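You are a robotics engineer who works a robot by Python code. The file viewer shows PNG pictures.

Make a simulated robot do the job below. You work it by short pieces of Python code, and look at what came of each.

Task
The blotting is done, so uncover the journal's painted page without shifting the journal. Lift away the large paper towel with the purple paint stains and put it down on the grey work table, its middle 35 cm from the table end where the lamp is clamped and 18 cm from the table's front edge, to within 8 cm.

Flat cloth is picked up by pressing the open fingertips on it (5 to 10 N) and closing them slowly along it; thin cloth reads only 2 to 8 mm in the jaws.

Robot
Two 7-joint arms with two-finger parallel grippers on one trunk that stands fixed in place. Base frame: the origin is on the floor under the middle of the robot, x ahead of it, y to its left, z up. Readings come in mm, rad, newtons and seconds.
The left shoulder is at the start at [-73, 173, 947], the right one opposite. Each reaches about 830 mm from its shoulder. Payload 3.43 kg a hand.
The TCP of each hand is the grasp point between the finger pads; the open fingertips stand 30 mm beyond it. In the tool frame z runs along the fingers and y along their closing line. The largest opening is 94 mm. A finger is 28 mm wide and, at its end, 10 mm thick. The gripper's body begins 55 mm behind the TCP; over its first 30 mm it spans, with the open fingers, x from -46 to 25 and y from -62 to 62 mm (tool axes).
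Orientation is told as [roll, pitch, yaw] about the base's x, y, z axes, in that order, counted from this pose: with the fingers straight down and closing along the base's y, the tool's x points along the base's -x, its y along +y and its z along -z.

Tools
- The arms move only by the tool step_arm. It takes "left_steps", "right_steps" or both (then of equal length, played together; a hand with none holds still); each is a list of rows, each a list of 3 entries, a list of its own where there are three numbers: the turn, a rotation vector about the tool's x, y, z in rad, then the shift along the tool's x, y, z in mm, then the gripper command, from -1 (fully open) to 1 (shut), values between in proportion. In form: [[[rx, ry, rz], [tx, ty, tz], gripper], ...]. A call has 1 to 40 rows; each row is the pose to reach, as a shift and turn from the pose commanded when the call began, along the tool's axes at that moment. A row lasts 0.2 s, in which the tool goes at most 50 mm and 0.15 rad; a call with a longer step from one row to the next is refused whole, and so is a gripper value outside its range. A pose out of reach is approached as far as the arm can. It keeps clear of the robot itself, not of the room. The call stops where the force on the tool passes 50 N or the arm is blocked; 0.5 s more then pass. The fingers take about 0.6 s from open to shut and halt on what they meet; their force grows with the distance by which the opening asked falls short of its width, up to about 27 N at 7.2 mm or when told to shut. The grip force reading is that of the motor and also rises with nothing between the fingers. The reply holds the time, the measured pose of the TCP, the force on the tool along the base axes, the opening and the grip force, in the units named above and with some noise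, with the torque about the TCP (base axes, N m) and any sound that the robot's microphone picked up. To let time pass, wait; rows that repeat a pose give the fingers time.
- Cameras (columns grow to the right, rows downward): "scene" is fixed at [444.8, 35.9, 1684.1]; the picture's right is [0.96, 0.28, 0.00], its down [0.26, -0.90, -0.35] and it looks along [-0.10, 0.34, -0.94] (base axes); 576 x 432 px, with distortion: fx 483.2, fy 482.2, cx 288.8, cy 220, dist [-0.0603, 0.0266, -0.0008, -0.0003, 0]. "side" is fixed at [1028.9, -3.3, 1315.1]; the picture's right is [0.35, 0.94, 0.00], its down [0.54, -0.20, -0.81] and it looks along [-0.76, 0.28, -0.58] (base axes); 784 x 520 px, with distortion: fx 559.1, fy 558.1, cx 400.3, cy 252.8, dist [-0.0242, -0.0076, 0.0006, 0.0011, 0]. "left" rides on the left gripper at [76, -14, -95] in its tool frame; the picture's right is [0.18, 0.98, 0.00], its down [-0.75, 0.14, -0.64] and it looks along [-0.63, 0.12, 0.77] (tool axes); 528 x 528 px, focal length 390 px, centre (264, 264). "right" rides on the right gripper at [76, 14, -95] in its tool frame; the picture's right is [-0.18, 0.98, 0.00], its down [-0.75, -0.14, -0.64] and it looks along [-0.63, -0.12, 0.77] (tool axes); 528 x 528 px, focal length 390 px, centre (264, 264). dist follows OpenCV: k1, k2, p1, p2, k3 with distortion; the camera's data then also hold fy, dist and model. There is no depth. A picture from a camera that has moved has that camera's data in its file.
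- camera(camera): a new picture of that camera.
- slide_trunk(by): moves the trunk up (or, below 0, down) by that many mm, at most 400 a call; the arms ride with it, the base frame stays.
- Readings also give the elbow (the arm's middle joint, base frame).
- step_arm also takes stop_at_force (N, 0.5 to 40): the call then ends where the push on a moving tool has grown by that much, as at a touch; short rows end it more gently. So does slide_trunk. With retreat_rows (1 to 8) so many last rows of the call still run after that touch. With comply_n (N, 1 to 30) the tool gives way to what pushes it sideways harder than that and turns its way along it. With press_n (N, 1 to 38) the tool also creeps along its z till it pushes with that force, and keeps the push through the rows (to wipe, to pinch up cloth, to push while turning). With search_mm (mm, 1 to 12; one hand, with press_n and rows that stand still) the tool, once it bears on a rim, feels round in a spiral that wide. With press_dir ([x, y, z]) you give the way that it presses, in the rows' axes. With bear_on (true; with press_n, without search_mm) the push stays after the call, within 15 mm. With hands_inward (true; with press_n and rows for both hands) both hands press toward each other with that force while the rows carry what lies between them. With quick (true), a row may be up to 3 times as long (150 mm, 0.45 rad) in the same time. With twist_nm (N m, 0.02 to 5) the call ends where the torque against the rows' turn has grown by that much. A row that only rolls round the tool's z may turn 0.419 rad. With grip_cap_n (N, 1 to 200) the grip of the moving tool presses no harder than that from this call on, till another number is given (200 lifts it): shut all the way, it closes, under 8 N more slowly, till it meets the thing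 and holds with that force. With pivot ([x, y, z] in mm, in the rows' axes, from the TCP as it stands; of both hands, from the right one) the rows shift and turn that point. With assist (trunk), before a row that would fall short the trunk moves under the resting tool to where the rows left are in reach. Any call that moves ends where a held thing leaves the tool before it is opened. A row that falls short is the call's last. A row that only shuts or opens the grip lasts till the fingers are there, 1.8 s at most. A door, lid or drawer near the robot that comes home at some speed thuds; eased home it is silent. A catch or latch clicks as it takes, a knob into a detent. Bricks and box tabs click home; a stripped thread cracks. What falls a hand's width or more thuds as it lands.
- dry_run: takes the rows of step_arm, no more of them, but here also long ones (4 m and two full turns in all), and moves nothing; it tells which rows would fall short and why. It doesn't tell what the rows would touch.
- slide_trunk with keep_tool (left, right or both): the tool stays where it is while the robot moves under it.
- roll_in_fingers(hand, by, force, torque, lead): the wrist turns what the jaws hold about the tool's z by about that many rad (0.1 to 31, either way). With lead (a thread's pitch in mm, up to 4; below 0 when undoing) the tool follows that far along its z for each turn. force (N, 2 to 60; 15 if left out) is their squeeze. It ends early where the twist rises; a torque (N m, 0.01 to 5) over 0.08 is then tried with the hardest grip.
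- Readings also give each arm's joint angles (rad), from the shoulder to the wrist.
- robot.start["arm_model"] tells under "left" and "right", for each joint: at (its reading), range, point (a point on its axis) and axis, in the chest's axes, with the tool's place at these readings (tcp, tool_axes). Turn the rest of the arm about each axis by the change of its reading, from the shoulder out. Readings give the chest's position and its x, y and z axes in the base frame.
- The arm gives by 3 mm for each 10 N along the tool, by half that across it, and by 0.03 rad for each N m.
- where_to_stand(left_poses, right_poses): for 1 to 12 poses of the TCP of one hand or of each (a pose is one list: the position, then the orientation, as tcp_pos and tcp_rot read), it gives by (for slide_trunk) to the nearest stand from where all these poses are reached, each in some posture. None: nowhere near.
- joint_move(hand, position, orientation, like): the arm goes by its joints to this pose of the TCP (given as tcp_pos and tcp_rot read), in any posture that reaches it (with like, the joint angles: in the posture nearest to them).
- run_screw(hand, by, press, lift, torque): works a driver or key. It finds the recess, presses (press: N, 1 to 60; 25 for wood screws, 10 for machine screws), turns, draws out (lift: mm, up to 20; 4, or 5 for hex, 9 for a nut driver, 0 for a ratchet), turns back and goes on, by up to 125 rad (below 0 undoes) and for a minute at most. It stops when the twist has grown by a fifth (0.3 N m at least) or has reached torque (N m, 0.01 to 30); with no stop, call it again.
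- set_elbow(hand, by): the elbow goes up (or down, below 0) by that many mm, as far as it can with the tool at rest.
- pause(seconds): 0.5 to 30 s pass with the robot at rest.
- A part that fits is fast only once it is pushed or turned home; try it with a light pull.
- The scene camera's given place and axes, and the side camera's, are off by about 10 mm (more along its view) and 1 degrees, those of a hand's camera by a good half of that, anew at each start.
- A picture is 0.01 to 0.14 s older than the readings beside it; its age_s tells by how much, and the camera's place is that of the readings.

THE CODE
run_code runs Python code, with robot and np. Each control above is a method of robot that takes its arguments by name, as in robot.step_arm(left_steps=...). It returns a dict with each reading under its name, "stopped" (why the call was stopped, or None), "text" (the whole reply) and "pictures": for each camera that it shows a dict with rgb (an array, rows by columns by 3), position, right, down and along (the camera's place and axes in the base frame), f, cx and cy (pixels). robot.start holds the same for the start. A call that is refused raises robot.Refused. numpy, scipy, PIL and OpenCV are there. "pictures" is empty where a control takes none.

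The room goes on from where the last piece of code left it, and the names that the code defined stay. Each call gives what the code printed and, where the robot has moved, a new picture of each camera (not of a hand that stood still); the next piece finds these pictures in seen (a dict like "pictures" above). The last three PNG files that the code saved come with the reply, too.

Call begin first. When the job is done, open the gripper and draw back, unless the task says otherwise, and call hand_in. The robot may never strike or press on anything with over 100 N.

Request:
begin()

```text
The code runs in /workdir/runs/start0.
t: 0.0
left_tcp_pos: [313.7, 331.0, 980.4]
left_tcp_rot: [-0.001, 0.0, -0.001]
left_ft_force: [0.0, 0.0, -1.5]
left_moment: [0.0, -0.07, 0.02]
left_grip_width: 93.9
left_finger_force: 0.1
left_joint angles: [0.178, 0.024, 0.047, 1.604, -0.332, 1.297, -0.105]
left_elbow: [23.9, 287.2, 1234.6]
right_tcp_pos: [362.2, 35.7, 1033.7]
right_tcp_rot: [0.0, 0.001, 0.0]
right_ft_force: [-0.3, 0.8, -0.1]
right_moment: [0.01, 0.0, 0.03]
right_grip_width: 94.0
right_finger_force: 0.1
right_joint angles: [-0.796, 0.543, -0.155, 1.115, -0.304, 1.562, 0.642]
right_elbow: [119.1, -136.0, 1206.1]
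trunk travel left (down, up): [-225.0, 110.0]
chest position: [-102.6, 0.0, 951.7]
chest axes: [[0.9847, 0.0, -0.1744], [0.0, 1.0, 0.0], [0.1744, 0.0, 0.9847]]
at 0 s; pictures: scene, right, left, side
```

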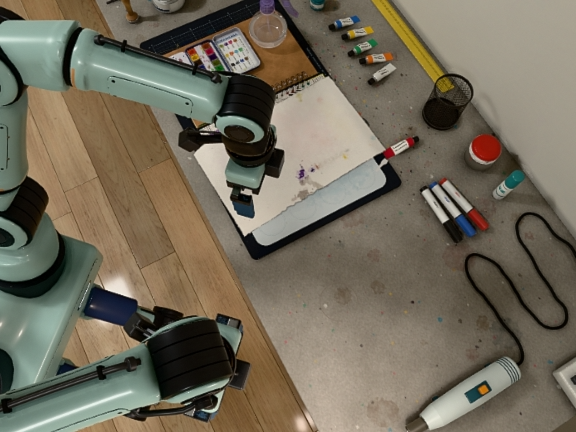

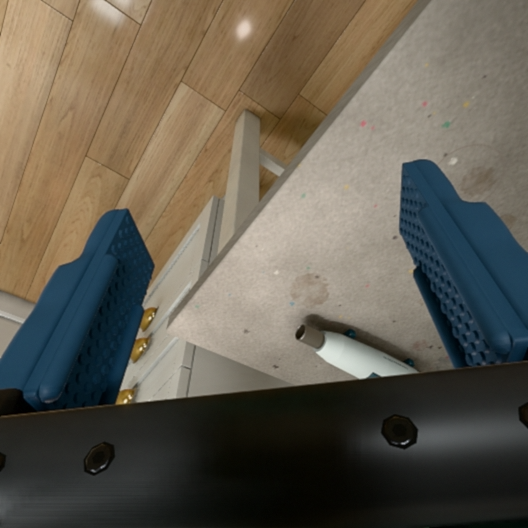

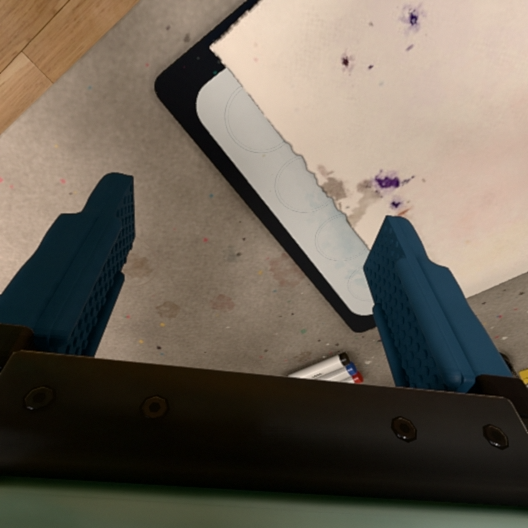

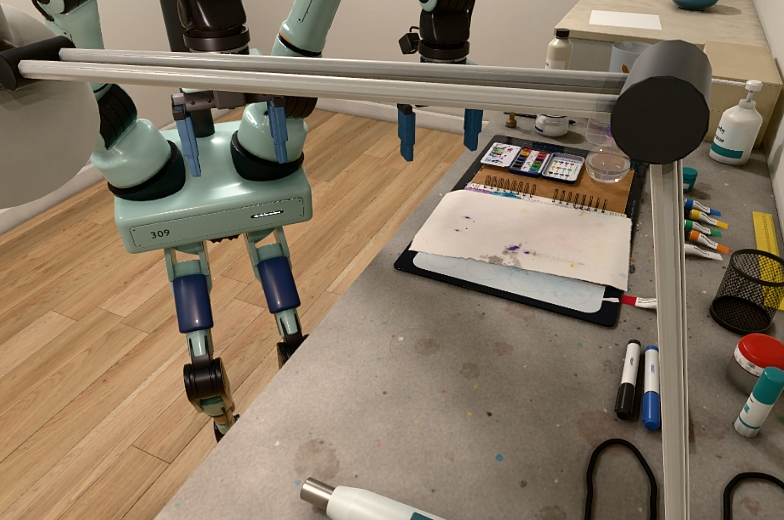

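```python
from PIL import Image
import cv2, os
print(os.getcwd())
print(robot.start.keys())
for k,v in robot.start['pictures'].items():
    print(k, {kk:(vv if kk!='rgb' else vv.shape) for kk,vv in v.items()})
def save(p,name,s=2,box=None):
    im=Image.fromarray(p['rgb'])
    if box: im=im.crop(box)
    im=im.resize((int(im.width*s),int(im.height*s)),Image.LANCZOS); im.save(name)
P0=robot.start['pictures']
save(P0['scene'],'scene.png',2.5)
save(P0['side'],'side.png',2)
save(P0['right'],'right.png',2)
print(robot.start['arm_model'])
```

```text
/workdir/runs/start0
dict_keys(['stopped', 'text', 't', 'left_tcp_pos', 'left_tcp_rot', 'left_ft_force', 'left_moment', 'left_grip_width', 'left_finger_force', 'left_joint angles', 'left_elbow', 'right_tcp_pos', 'right_tcp_rot', 'right_ft_force', 'right_moment', 'right_grip_width', 'right_finger_force', 'right_joint angles', 'right_elbow', 'trunk travel left (down, up)', 'chest position', 'chest axes', 'pictures', 'arm_model'])
scene {'position': array([ 444.8,   35.9, 1684.1]), 'right': array([0.9598, 0.2807, 0.    ]), 'down': array([ 0.263 , -0.8993, -0.3495]), 'along': array([-0.0981,  0.3354, -0.937 ]), 'f': 483.2, 'cx': 288.8, 'cy': 220.0, 'fy': 482.2, 'dist': array([-0.0603,  0.0266, -0.0008, -0.0003,  0.    ]), 'model': 'radial', 'age_s': 0.034, 'rgb': (432, 576, 3)}
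right {'position': array([ 285.1,   51. , 1129.2]), 'right': array([ 1.854e-01,  9.826e-01, -3.000e-04]), 'down': array([ 0.7538, -0.142 ,  0.6416]), 'along': array([ 0.6304, -0.1191, -0.7671]), 'f': 390.1, 'cx': 264.0, 'cy': 264.0, 'age_s': 0.039, 'rgb': (528, 528, 3)}
left {'position': array([ 238.1,  318.8, 1075.9]), 'right': array([-1.853e-01,  9.827e-01,  6.000e-04]), 'down': array([0.7528, 0.1416, 0.6428]), 'along': array([ 0.6317,  0.1195, -0.766 ]), 'f': 390.1, 'cx': 264.0, 'cy': 264.0, 'age_s': 0.021, 'rgb': (528, 528, 3)}
side {'position': array([1028.9,   -3.3, 1315.1]), 'right': array([0.3463, 0.9381, 0.    ]), 'down': array([ 0.5446, -0.201 , -0.8143]), 'along': array([-0.7639,  0.282 , -0.5805]), 'f': 559.1, 'cx': 400.3, 'cy': 252.8, 'fy': 558.1, 'dist': array([-0.0242, -0.0076,  0.0006,  0.0011,  0.    ]), 'model': 'radial', 'age_s': 0.046, 'rgb': (520, 784, 3)}
{'left': {'at': [0.17767, 0.02478, 0.04782, 1.60466, -0.33144, 1.29678, -0.10542], 'range': [[-2.25147, 2.25147], [-1.46608, 2.05949], [-2.56563, 2.56563], [0.03491, 2.56563], [-2.86234, 2.86234], [-2.00713, 2.00713], [-3.00197, 3.00197]], 'point': [[30.0, 119.2, -148.5], [30.0, 173.4, 0.0], [32.4, 207.0, 90.7], [73.0, 289.3, 299.9], [169.4, 311.4, 323.6], [369.7, 331.9, 303.5], [381.9, 331.9, 234.6]], 'axis': [[0.0, 0.3429, 0.9394], [-0.1768, 0.9246, -0.3375], [-0.0244, -0.3469, -0.9376], [-0.1295, 0.9311, -0.3411], [-0.9899, -0.1013, 0.0993], [-0.1036, 0.9945, -0.0184], [-0.1745, 0.0, 0.9847]], 'slides': [False, False, False, False, False, False, False], 'tcp': [405.5, 331.9, 101.6], 'tool_axes': [[-0.9847, 0.0, -0.1745], [0.0, 1.0, 0.0], [0.1745, 0.0, -0.9847]]}, 'right': {'at': [-0.79517, 0.54262, -0.15603, 1.11596, -0.30299, 1.56137, 0.64158], 'range': [[-2.25147, 2.25147], [-1.46608, 2.05949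], [-2.56563, 2.56563], [0.03491, 2.56563], [-2.86234, 2.86234], [-2.00713, 2.00713], [-3.00197, 3.00197]], 'point': [[30.0, -119.2, -148.5], [30.0, -173.4, 0.0], [65.0, -168.4, 90.0], [171.5, -133.8, 289.1], [247.4, -85.1, 336.1], [407.4, 36.0, 362.6], [419.6, 36.0, 293.7]], 'axis': [[0.0, 0.3429, -0.9394], [-0.714, 0.6577, 0.2401], [0.3615, 0.0527, 0.9309], [-0.6121, 0.7665, 0.1944], [0.7906, 0.5981, 0.131], [-0.589, 0.8014, -0.1045], [0.175, 0.0002, -0.9846]], 'slides': [False, False, False, False, False, False, False], 'tcp': [443.2, 36.0, 160.8], 'tool_axes': [[-0.9846, 0.0004, -0.175], [0.0004, 1.0, 0.0002], [0.175, 0.0002, -0.9846]]}}
at 0 s; pictures: scene.png, side.png, right.png
```

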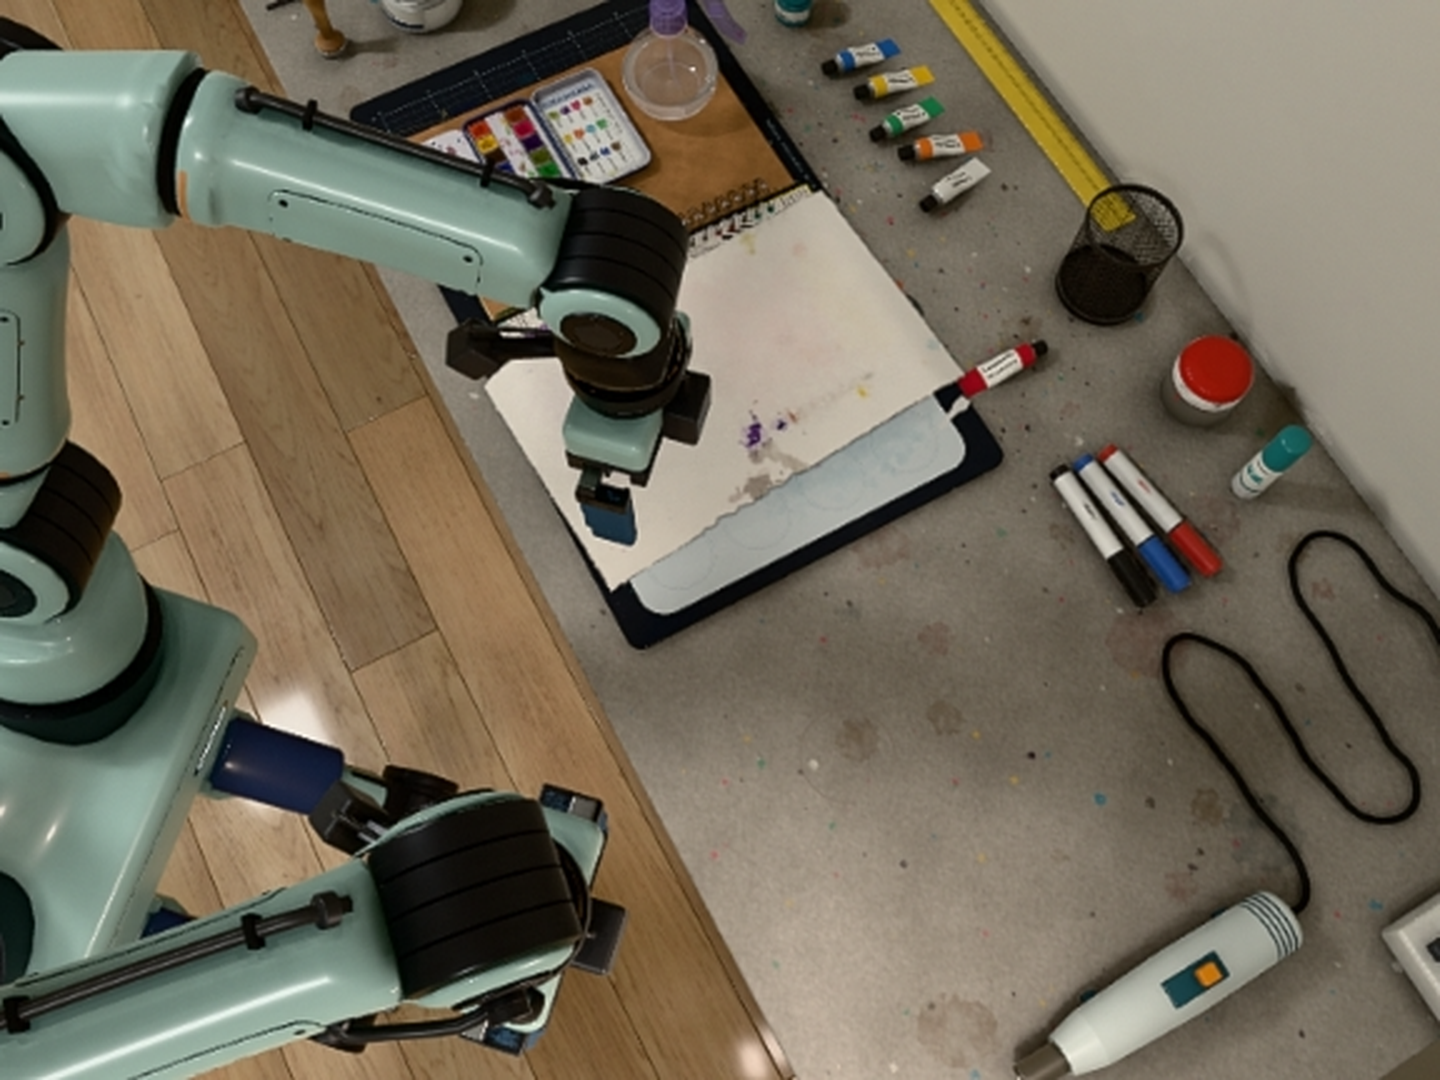

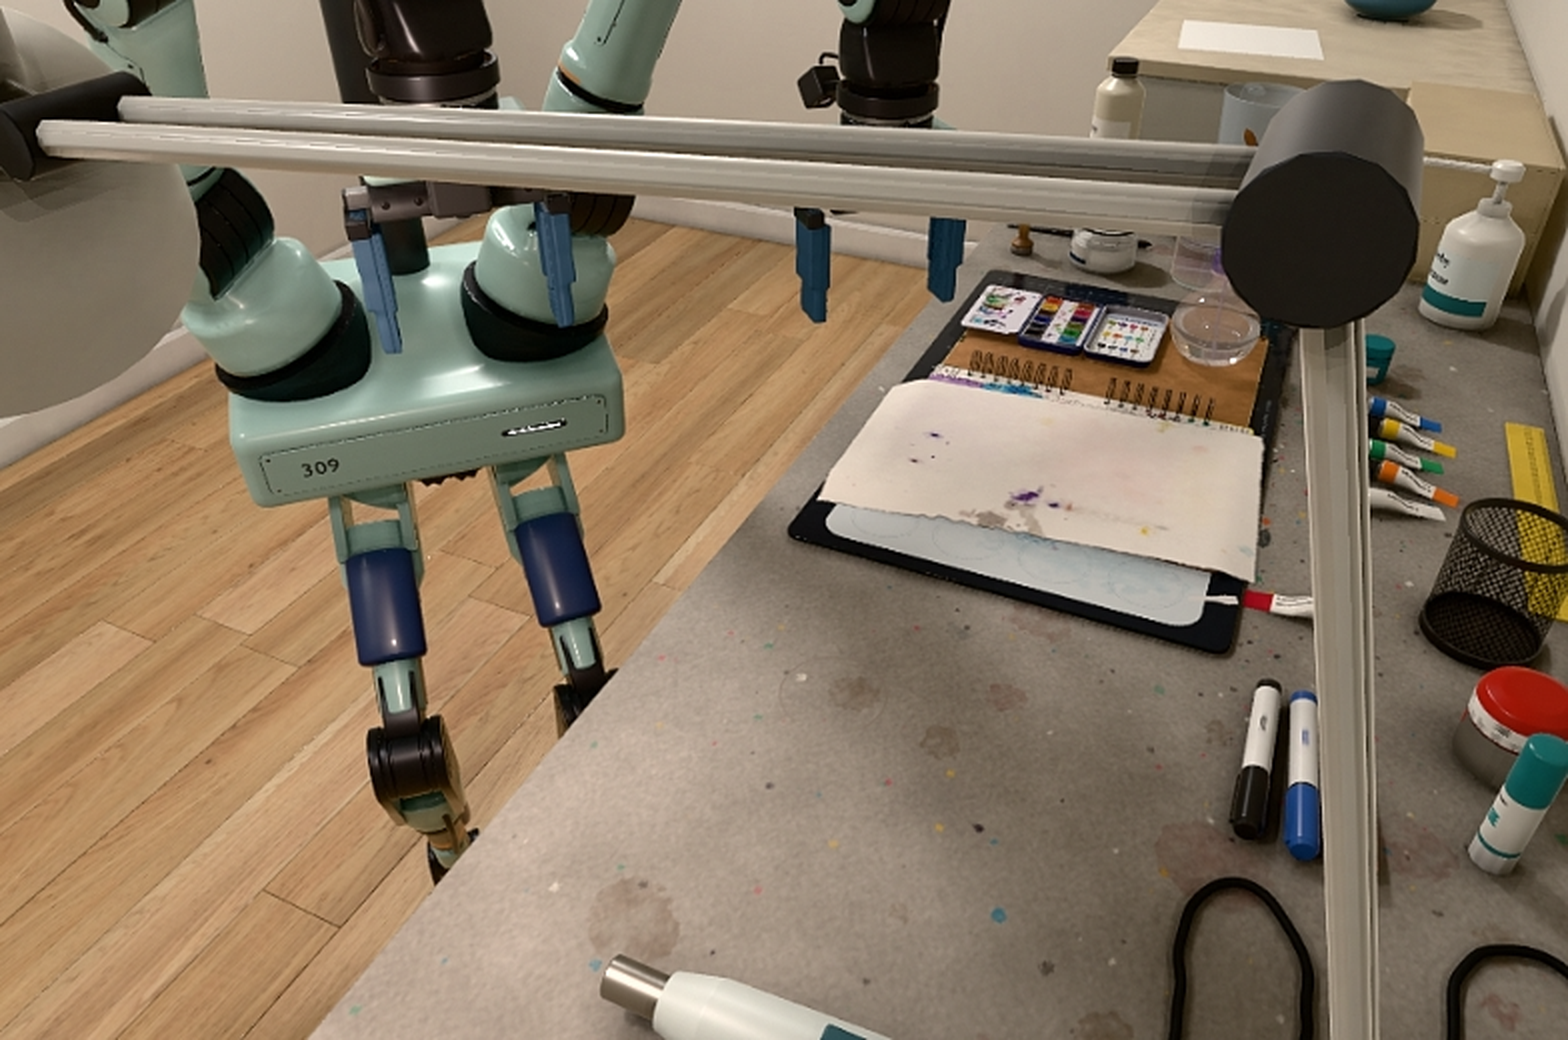

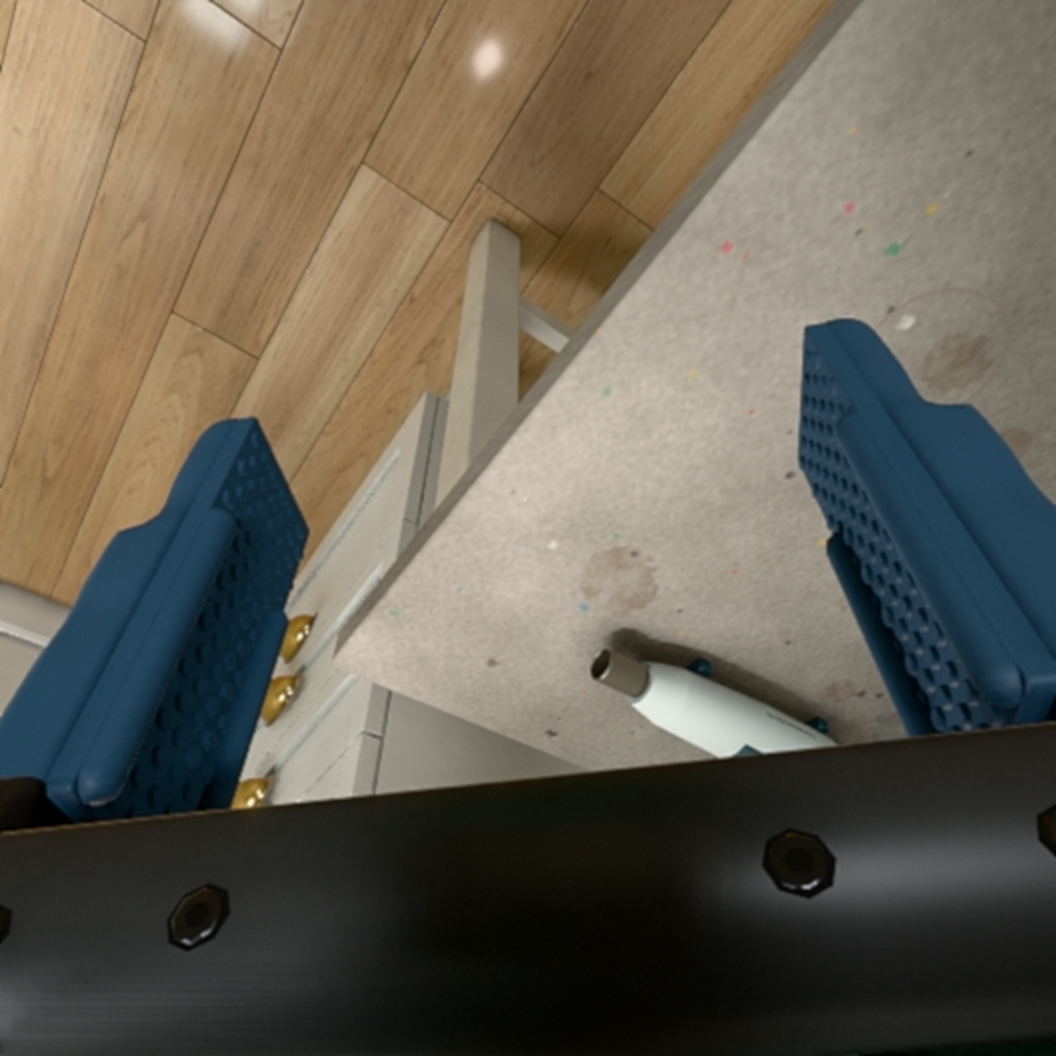

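```python
def ray(p,u,v):
    fx=p['f']; fy=p.get('fy',fx)
    if 'dist' in p:
        K=np.array([[fx,0,p['cx']],[0,fy,p['cy']],[0,0,1.]])
        x,y=cv2.undistortPoints(np.array([[[u,v]]],float),K,np.array(p['dist'],float))[0,0]
    else: x,y=(u-p['cx'])/fx,(v-p['cy'])/fy
    d=np.array(p['along'])+x*np.array(p['right'])+y*np.array(p['down'])
    return np.array(p['position'],float),d/np.linalg.norm(d)
def tri(obs):
    A=np.zeros((3,3));b=np.zeros(3);R=[]
    for p,u,v in obs:
        o,d=ray(p,u,v);M=np.eye(3)-np.outer(d,d);A+=M;b+=M@o;R.append((o,M))
    X=np.linalg.solve(A,b)
    return X.round(1),[round(float(np.linalg.norm(M@(X-o))),1) for o,M in R]
def onz(p,u,v,z):
    o,d=ray(p,u,v);return (o+d*(z-o[2])/d[2]).round(1)
def proj(p,X):
    X=np.array(X,float)-p['position']
    c=np.array([X@p['right'],X@p['down'],X@p['along']])
    x,y=c[0]/c[2],c[1]/c[2]
    if 'dist' in p:
        k1,k2,p1,p2,k3=p['dist'];r=x*x+y*y;s=1+k1*r+k2*r*r+k3*r**3
        x,y=x*s+2*p1*x*y+p2*(r+2*x*x),y*s+p1*(r+2*y*y)+2*p2*x*y
    return np.array([p['cx']+p['f']*x,p['cy']+p.get('fy',p['f'])*y])
sc,sd,L,R=P0['scene'],P0['side'],P0['left'],P0['right']
print('white',tri([(sc,813/2.5,765/2.5),(sd,801/2,677/2),(R,453,161)]))
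print('blue',tri([(sc,1100/2.5,799/2.5),(sd,998/2,914/2)]))
print('green',tri([(sc,761/2.5,763/2.5),(sd,768/2,660/2),(R,446,124.5)]))
print('pink',tri([(sc,714/2.5,856/2.5),(sd,661/2,657/2),(R,363.5,123.5)]))
print('stain',tri([(sc,958/2.5,1025/2.5),(sd,633/2,918/2),(R,310,289)]))
print('purple',tri([(sc,753/2.5,435/2.5),(sd,1025/2,496/2),(L,387,182)]))
print('matcorner',tri([(sc,638/2.5,648/2.5),(sd,789/2,535/2),(L,155,85)]))
print('towel c1',tri([(sc,613/2.5,590/2.5),(sd,818/2,499/2),(L,210,47)]))
print('towel c2',tri([(sc,962/2.5,376/2.5),(sd,1255/2,582/2)]))
print('towel c3',tri([(sc,822/2.5,193/2.5),(sd,1261/2,436/2)]))
print('towel c4',tri([(sc,486/2.5,383/2.5),(sd,890/2,387/2)]))
```

```text
white (array([479.2, 207.2, 756. ]), [17.8, 11.9, 11.9])
blue (array([690.4, 255.2, 722.4]), [6.0, 6.0])
green (array([442.3, 198. , 745.6]), [20.3, 15.4, 13.7])
pink (array([425.1, 119.3, 755.2]), [17.8, 12.2, 11.3])
stain (array([629.4,  49.2, 756.3]), [20.9, 13.4, 12.0])
purple (array([361.5, 451.5, 780.5]), [18.7, 12.4, 12.0])
matcorner (array([324.3, 255.4, 763.7]), [19.5, 14.0, 12.7])
towel c1 (array([290.8, 294. , 767.9]), [19.3, 13.3, 12.5])
towel c2 (array([502.1, 586.1, 742.9]), [3.4, 3.4])
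towel c3 (array([335.4, 726.3, 756. ]), [6.4, 6.4])
towel c4 (array([100.6, 452.5, 740.2]), [13.1, 13.1])
at 0 s; pictures: none, as the robot has not moved
```

```python
for z in (740,750,760):
    print('z',z)
    print(' R corner',onz(R,168,330,z),'end',onz(R,292,384,z),'front',onz(R,432,0,z),onz(R,280,190,z))
    print(' side front',onz(sd,308/2,1038/2,z),onz(sd,612/2,673/2,z),onz(sd,1000/2,228/2,z))
    print(' scene front',onz(sc,795/2.5,1078/2.5,z),onz(sc,240/2.5,0,z))
    print(' L front',onz(L,0,134,z),onz(L,142,0,z))
    for n,a,b,c in [('white',(813/2.5,765/2.5),(801/2,677/2),(453,161)),('stain',(958/2.5,1025/2.5),(633/2,918/2),(310,289))]:
        print(' ',n,onz(sc,*a,z),onz(sd,*b,z),onz(R,*c,z))
    for n,a,b,c in [('purple',(753/2.5,435/2.5),(1025/2,496/2),(387,182)),('mat',(638/2.5,648/2.5),(789/2,535/2),(155,85))]:
        print(' ',n,onz(sc,*a,z),onz(sd,*b,z),onz(L,*c,z))
save(L,'left.png',2)
```

```text
z 740
 R corner [ 706.1 -176.5  740. ] end [883.2 -12.  740. ] front [349.9 180.6 740. ] [501.9  28.3 740. ]
 side front [ 641.6 -141.5  740. ] [422.8  73.1 740. ] [-247.5  758.   740. ]
 scene front [511.6  -4.  740. ] [-298.8  814.6  740. ]
 L front [411.5 115.8 740. ] [288.5 239.5 740. ]
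  white [465.  220.8 740. ] [474.5 201.6 740. ] [501.7 214.9 740. ]
  stain [617.2  64.2 740. ] [628.7  39.8 740. ] [660.7  44.4 740. ]
  purple [341.8 483.5 740. ] [327.8 470.1 740. ] [392.8 467.8 740. ]
  mat [304.5 273.2 740. ] [309.3 251.8 740. ] [345.1 249.1 740. ]
z 750
 R corner [ 695.3 -170.7  750. ] end [867.8 -10.4 750. ] front [348.3 177.3 750. ] [496.3  28.9 750. ]
 side front [ 648.3 -139.1  750. ] [433.4  71.7 750. ] [-225.3  744.7  750. ]
 scene front [510.9  -3.6 750. ] [-290.9  806.3  750. ]
 L front [406.3 121.8 750. ] [287.  241.8 750. ]
  white [464.8 218.9 750. ] [484.2 198.1 750. ] [496.1 210.7 750. ]
  stain [615.4  63.9 750. ] [635.6  39.  750. ] [651.   44.6 750. ]
  purple [342.9 478.8 750. ] [340.  461.9 750. ] [388.2 463.3 750. ]
  mat [306.  270.7 750. ] [321.9 247.3 750. ] [341.9 251.2 750. ]
z 760
 R corner [ 684.5 -164.8  760. ] end [852.5  -8.8 760. ] front [346.6 174.  760. ] [490.7  29.5 760. ]
 side front [ 655.  -136.6  760. ] [443.9  70.4 760. ] [-203.2  731.5  760. ]
 scene front [510.2  -3.1 760. ] [-283.   798.1  760. ]
 L front [401.2 127.9 760. ] [285.5 244.2 760. ]
  white [464.6 216.9 760. ] [493.8 194.5 760. ] [490.5 206.5 760. ]
  stain [613.6  63.6 760. ] [642.6  38.3 760. ] [641.4  44.7 760. ]
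  purple [344. 474. 760.] [352.2 453.6 760. ] [383.6 458.9 760. ]
  mat [307.5 268.2 760. ] [334.4 242.9 760. ] [338.7 253.3 760. ]
at 0 s; pictures: left.png
```

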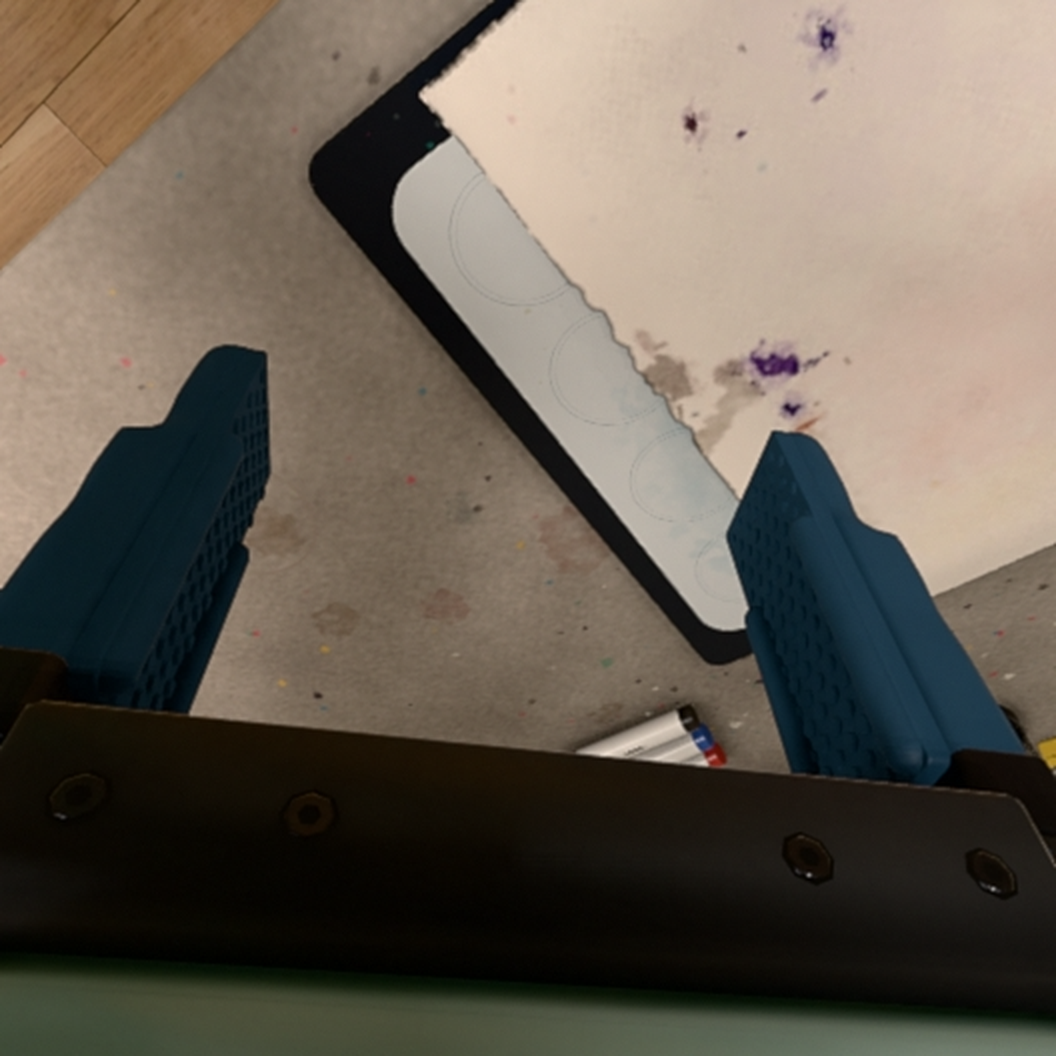

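```python
from scipy.spatial.transform import Rotation as Rot
R0=np.diag([-1.,1,-1])
def RM(rpy): return Rot.from_euler('xyz',rpy).as_matrix()@R0
def RPY(Rm): return Rot.from_matrix(Rm@R0).as_euler('xyz')
state=dict(robot.start)
grip={'left':-1,'right':-1}
def upd(r):
    for k,v in r.items():
        if k!='pictures': state[k]=v
    return r
def pose(h): return np.array(state[h+'_tcp_pos'],float),RM(state[h+'_tcp_rot'])
def rows_path(h,way,g=None,mm=30,rad=0.1,nmin=1,start=None):
    p0,Q0=start or pose(h); g=grip[h] if g is None else g
    rows=[];pa,Qa=p0,Q0
    for p,rpy in way:
        p=np.array(p,float);Q=Qa if rpy is None else (RM(rpy) if np.ndim(rpy)==1 else rpy)
        rv=Rot.from_matrix(Qa.T@Q).as_rotvec()
        n=max(nmin,int(np.ceil(np.linalg.norm(p-pa)/mm)),int(np.ceil(np.linalg.norm(rv)/rad)))
        for i in range(1,n+1):
            pi=pa+(p-pa)*i/n;Qi=Qa@Rot.from_rotvec(rv*i/n).as_matrix()
            rows.append([Rot.from_matrix(Q0.T@Qi).as_rotvec().tolist(),(Q0.T@(pi-p0)).tolist(),g])
        pa,Qa=p,Q
    return rows
def show(r,h):
    print('t',r.get('t'),'stop',r['stopped'],h,r[h+'_tcp_pos'],r[h+'_tcp_rot'],'F',r[h+'_ft_force'],'w',r[h+'_grip_width'],'gf',r[h+'_finger_force'],'elb',r[h+'_elbow'])
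def go(h,way,g=None,mm=30,rad=0.1,**kw):
    rows=rows_path(h,way,g,mm,rad)
    if g is not None: grip[h]=g
    r=upd(robot.step_arm(**{h+'_steps':rows},**kw));show(r,h);return r
def dry(h,way,**kw):
    r=robot.dry_run(**{h+'_steps':rows_path(h,way,None,**kw)});print(r['text']);return r
dry('right',[([340,-40,1060],[0,-0.95,0])])
for P in ([570,207,790,0,0,0],[570,207,1030,0,0,0],[646,131,1030,0,0,0],[646,131,790,0,-0.3,0],[320,510,800,0,0,0.78],[500,550,800,0,0,0.78]):
    print(P, robot.where_to_stand(left_poses=[P])['text'],'|', robot.where_to_stand(right_poses=[P])['text'])
```

```text
every row is in reach
[570, 207, 790, 0, 0, 0] by: None | by: None
[570, 207, 1030, 0, 0, 0] by: None | by: None
[646, 131, 1030, 0, 0, 0] by: None | by: None
[646, 131, 790, 0, -0.3, 0] by: None | by: None
[320, 510, 800, 0, 0, 0.78] by: 100.0 | by: None
[500, 550, 800, 0, 0, 0.78] by: None | by: None
at 0 s; pictures: scene, side
```

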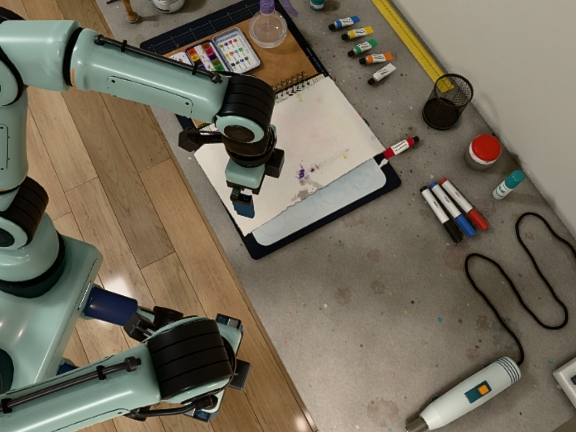

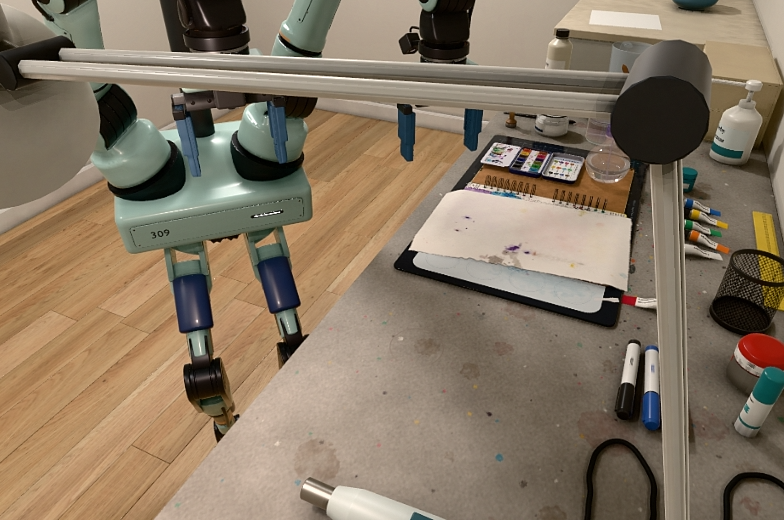

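```python
r=go('right',[([340,-40,1060],[0,-0.95,0])])
print(r['text'])
```

```text
t 2.5 stop None right [340.0, -40.6, 1058.8] [-0.004, -0.949, -0.002] F [-0.4, 0.3, -0.2] w 94.0 gf 0.0 elb [0.6, -271.9, 1247.6]
t: 2.5
left_tcp_pos: [313.7, 331.0, 980.4]
left_tcp_rot: [-0.001, 0.0, -0.001]
left_ft_force: [-0.6, -0.1, -0.3]
left_moment: [0.0, 0.02, 0.02]
left_grip_width: 93.9
left_finger_force: 0.0
left_joint angles: [0.178, 0.024, 0.047, 1.604, -0.332, 1.297, -0.105]
left_elbow: [23.9, 287.2, 1234.6]
right_tcp_pos: [340.0, -40.6, 1058.8]
right_tcp_rot: [-0.004, -0.949, -0.002]
right_ft_force: [-0.4, 0.3, -0.2]
right_moment: [-0.01, -0.02, -0.02]
right_grip_width: 94.0
right_finger_force: 0.0
right_joint angles: [-1.035, -0.044, -0.202, 2.131, -1.442, 0.894, 1.531]
right_elbow: [0.6, -271.9, 1247.6]
right joints allow a turn about the tool's z of: [1.396, -4.538]
trunk travel left (down, up): [-225.0, 110.0]
chest position: [-102.6, 0.0, 951.7]
chest axes: [[0.9847, 0.0, -0.1744], [0.0, 1.0, 0.0], [0.1744, 0.0, 0.9847]]
at 3 s; pictures: scene, right, side
```

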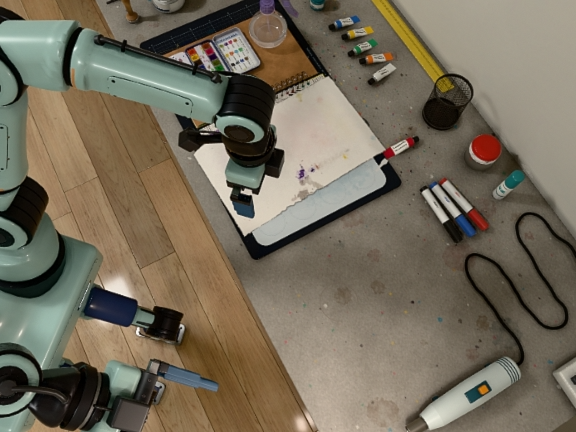

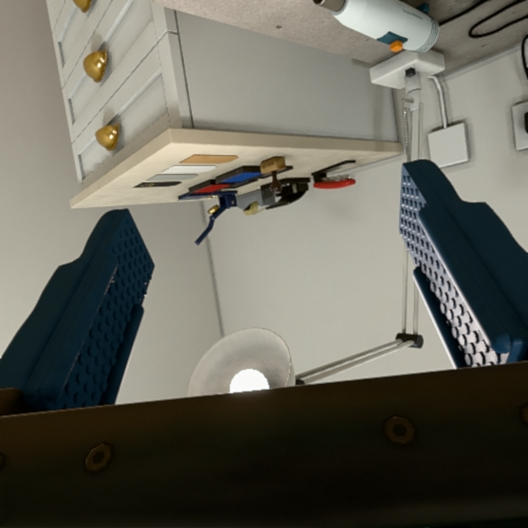

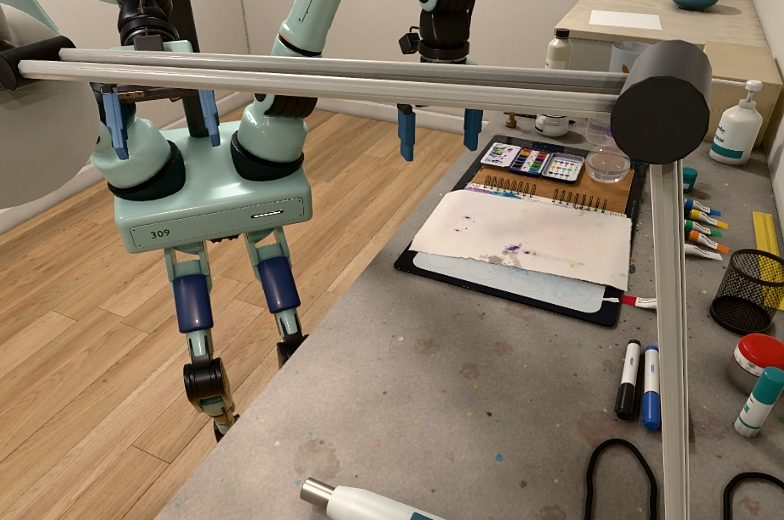

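```python
R1=seen['right']
print('lamp elbow',tri([(R1,410,340),(sd,662,105)]))
print('lamp head joint',tri([(R1,297,382),(sd,30,62)]))
print('clamp',onz(R1,408,68,770),'end edge',onz(R1,165,8,750),onz(R1,370,62,750))
im=Image.fromarray(R1['rgb']).rotate(180).resize((1056,1056),Image.LANCZOS);im.save('r.png')
AM=robot.start['arm_model']
def fk(h,q,chest=None):
    m=AM[h]; cp,ca=chest or (np.array(state['chest position']),np.array(state['chest axes']))
    T=np.eye(4);pts=[]
    for i in range(7):
        a=np.array(m['axis'][i]);a=a/np.linalg.norm(a);p=np.array(m['point'][i])
        pts.append(T[:3,:3]@p+T[:3,3])
        Rr=Rot.from_rotvec(a*(q[i]-m['at'][i])).as_matrix()
        Ti=np.eye(4);Ti[:3,:3]=Rr;Ti[:3,3]=p-Rr@p
        T=T@Ti
    tcp=T[:3,:3]@np.array(m['tcp'])+T[:3,3]
    ax=T[:3,:3]@np.array(m['tool_axes']).T
    C=ca.T
    return C@tcp+cp,C@ax,[C@p+cp for p in pts]
for h in('left','right'):
    p,Q,pts=fk(h,state[h+'_joint angles']);print(p,RPY(Q),np.round(pts))
```

```text
lamp elbow (array([ 906.2,  123.5, 1261.1]), [5.3, 5.3])
lamp head joint (array([ 737.7,  -69.4, 1248.5]), [6.5, 6.5])
clamp [1030.2  211.3  770. ] end edge [ 716.4 -161.2  750. ] [1016.7  139.1  750. ]
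[314.28822055 332.58476286 981.39884324] [ 0.00102525 -0.00076171  0.00176916] [[ -99.  119.  800.]
 [ -73.  173.  946.]
 [ -55.  207. 1035.]
 [  21.  289. 1234.]
 [ 120.  312. 1241.]
 [ 314.  332. 1186.]
 [ 314.  332. 1116.]]
[ 339.28260334  -39.45948052 1057.70698573] [-0.00291119 -0.94997411 -0.00102866] [[ -99. -119.  800.]
 [ -73. -173.  946.]
 [ -60. -210. 1035.]
 [  -3. -271. 1248.]
 [  65. -196. 1246.]
 [ 173.  -39. 1177.]
 [ 230.  -39. 1136.]]
at 3 s; pictures: r.png
```

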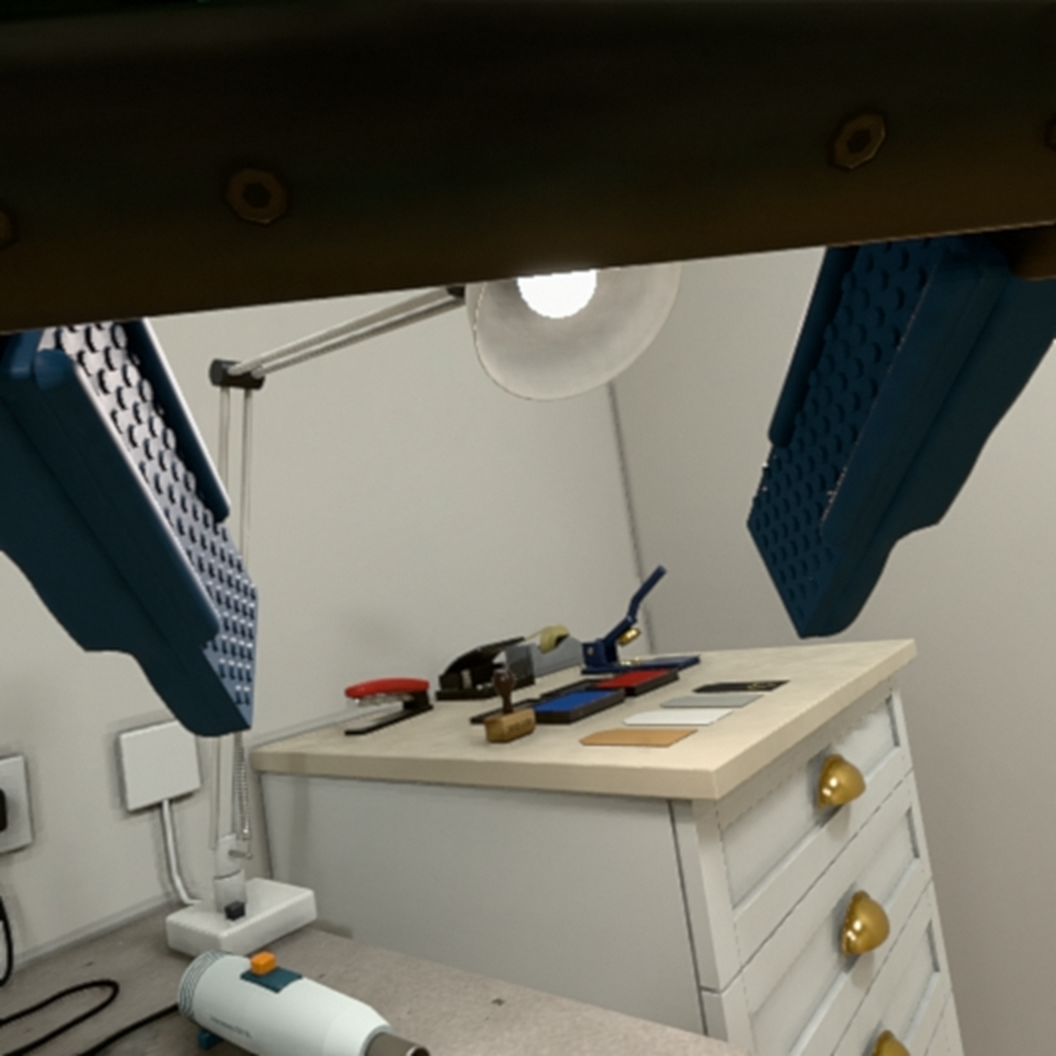

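```python
C0=np.array([688.,-167.]);eu=np.array([-1,1])/2**.5;ev=np.array([1,1])/2**.5
def XY(u,v): return C0+u*eu+v*ev
def UV(p): d=np.array(p[:2])-C0; return np.round([d@eu,d@ev],1)
for way in ([([310,500,980],[0,0,0.78]),([310,500,790],None)],
            [([310,500,980],[0,0,0]),([310,500,790],None)],
            [([310,500,980],[0,0,-0.78]),([310,500,790],None)],
            [([570,207,1030],[0,-0.7,0]),([570,207,790],[0,-0.4,0])],
            [([570,207,1030],[0,-0.7,0]),([630,150,790],[0,-0.7,0])]):
    print(way);dry('left',way,mm=60,rad=0.2)
def topdown(p,z,u0=-50,u1=1200,v0=-100,v1=700,s=1.0):
    us=np.arange(u1,u0,-1/s);vs=np.arange(v1,v0,-1/s)
    U,V=np.meshgrid(us,vs)
    X=np.stack([C0[0]+U*eu[0]+V*ev[0],C0[1]+U*eu[1]+V*ev[1],np.full(U.shape,z)],-1)-p['position']
    c=[X@np.array(p[k]) for k in('right','down','along')]
    x,y=c[0]/c[2],c[1]/c[2];bad=(c[2]<=0)|(x*x+y*y>1.2)
    if 'dist' in p:
        k1,k2,p1,p2,k3=p['dist'];r=x*x+y*y;sf=1+k1*r+k2*r*r
        x,y=x*sf+2*p1*x*y+p2*(r+2*x*x),y*sf+p1*(r+2*y*y)+2*p2*x*y
    mx=(p['cx']+p['f']*x).astype('f4');my=(p['cy']+p.get('fy',p['f'])*y).astype('f4');mx[bad]=-10
    im=cv2.remap(np.ascontiguousarray(p['rgb']),mx,my,cv2.INTER_CUBIC)
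    for u in range(int(np.ceil(u0/100))*100,u1,100):
        x=int((u1-u)*s);cv2.line(im,(x,0),(x,12),(255,255,0),1);cv2.putText(im,str(u),(x-12,26),0,0.45,(255,255,0),1)
        for v in range(int(np.ceil(v0/100))*100,v1,100):
            y=int((v1-v)*s);cv2.circle(im,(x,y),1,(0,255,255),-1);cv2.putText(im,str(v),(2,y+4),0,0.45,(255,255,0),1)
    cv2.circle(im,(int((u1-350)*s),int((v1-180)*s)),int(80*s),(0,255,0),1)
    return im
Image.fromarray(topdown(sc,755)).save('td_scene.png');Image.fromarray(topdown(sd,760)).save('td_side.png')
```

```text
[([310, 500, 980], [0, 0, 0.78]), ([310, 500, 790], None)]
every row is in reach
[([310, 500, 980], [0, 0, 0]), ([310, 500, 790], None)]
every row is in reach
[([310, 500, 980], [0, 0, -0.78]), ([310, 500, 790], None)]
every row is in reach
[([570, 207, 1030], [0, -0.7, 0]), ([570, 207, 790], [0, -0.4, 0])]
every row is in reach
[([570, 207, 1030], [0, -0.7, 0]), ([630, 150, 790], [0, -0.7, 0])]
every row is in reach
at 3 s; pictures: scene, side, td_scene.png, td_side.png
```

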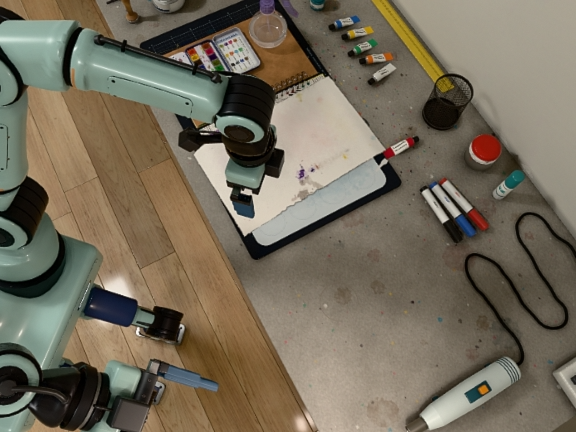

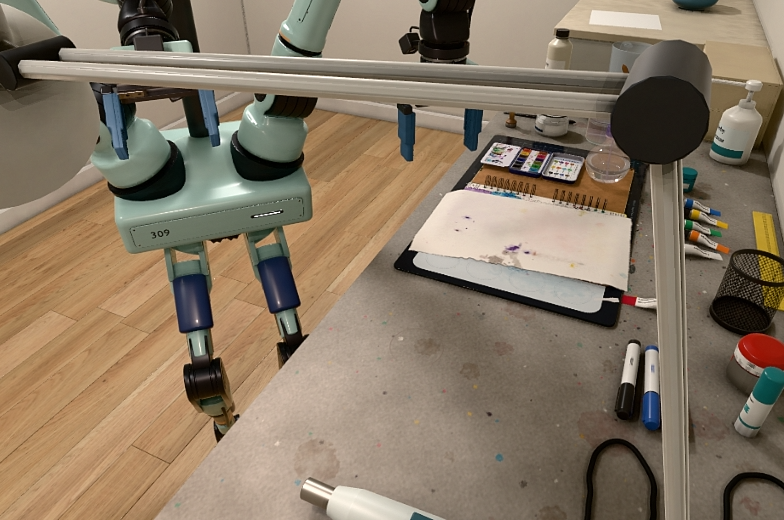

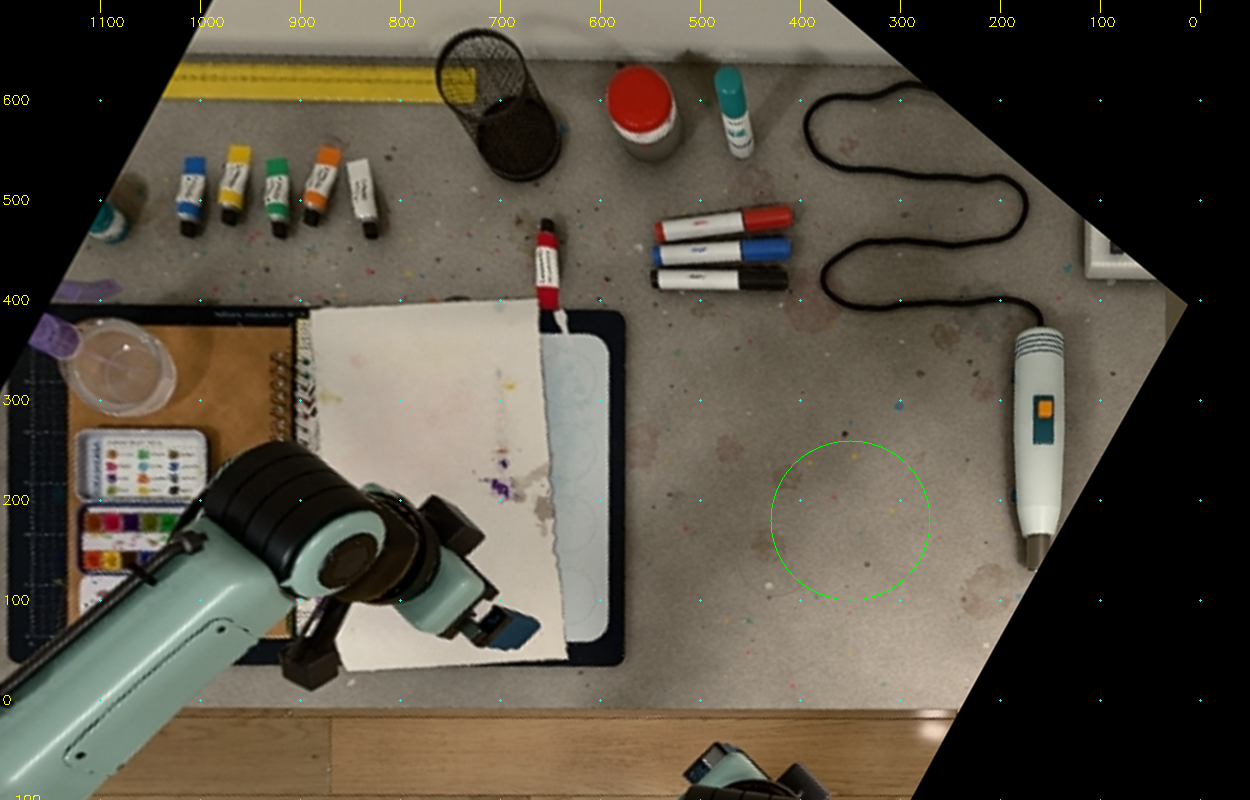

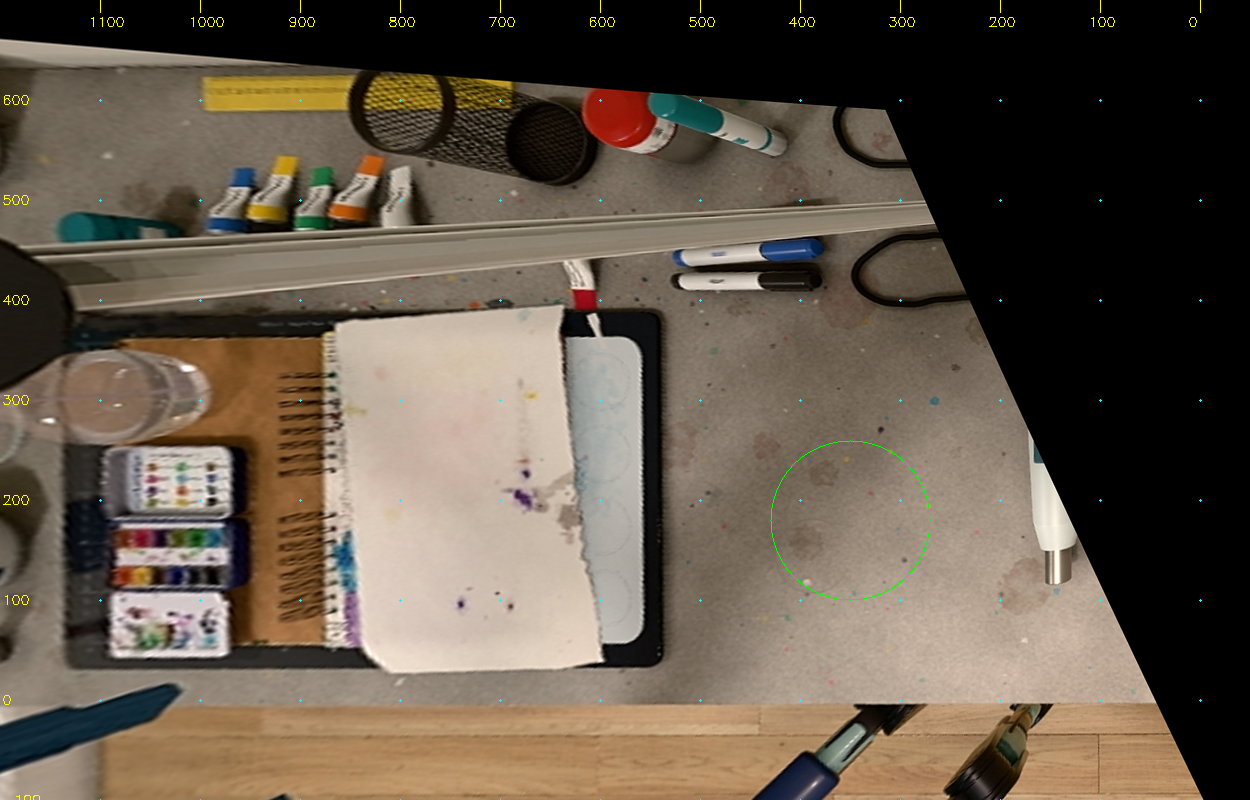

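```python
views=[]
def keep(c):
    p=robot.camera(camera=c)['pictures'][c];views.append((c,p,pose(c) if c in('left','right') else None));return p
go('left',[([*XY(740,130),1030],[0,0.35,0.65])]);robot.pause(seconds=0.5);pa=keep('left');save(pa,'a.png',2)
go('left',[([*XY(620,200),930],[0,0.0,1.9])]);robot.pause(seconds=0.5);pb=keep('left');save(pb,'b.png',2)
```

```text
t 4.7 stop None left [256.0, 449.1, 1031.1] [0.003, 0.353, 0.655] F [-0.5, -0.3, 0.0] w 93.9 gf 0.1 elb [68.2, 317.6, 1200.4]
t 8.3 stop None left [391.7, 413.1, 930.0] [0.001, 0.004, 1.9] F [0.0, -0.2, -0.3] w 93.9 gf 0.1 elb [118.9, 298.9, 1174.8]
at 9 s; pictures: scene, left, side, a.png, b.png
```

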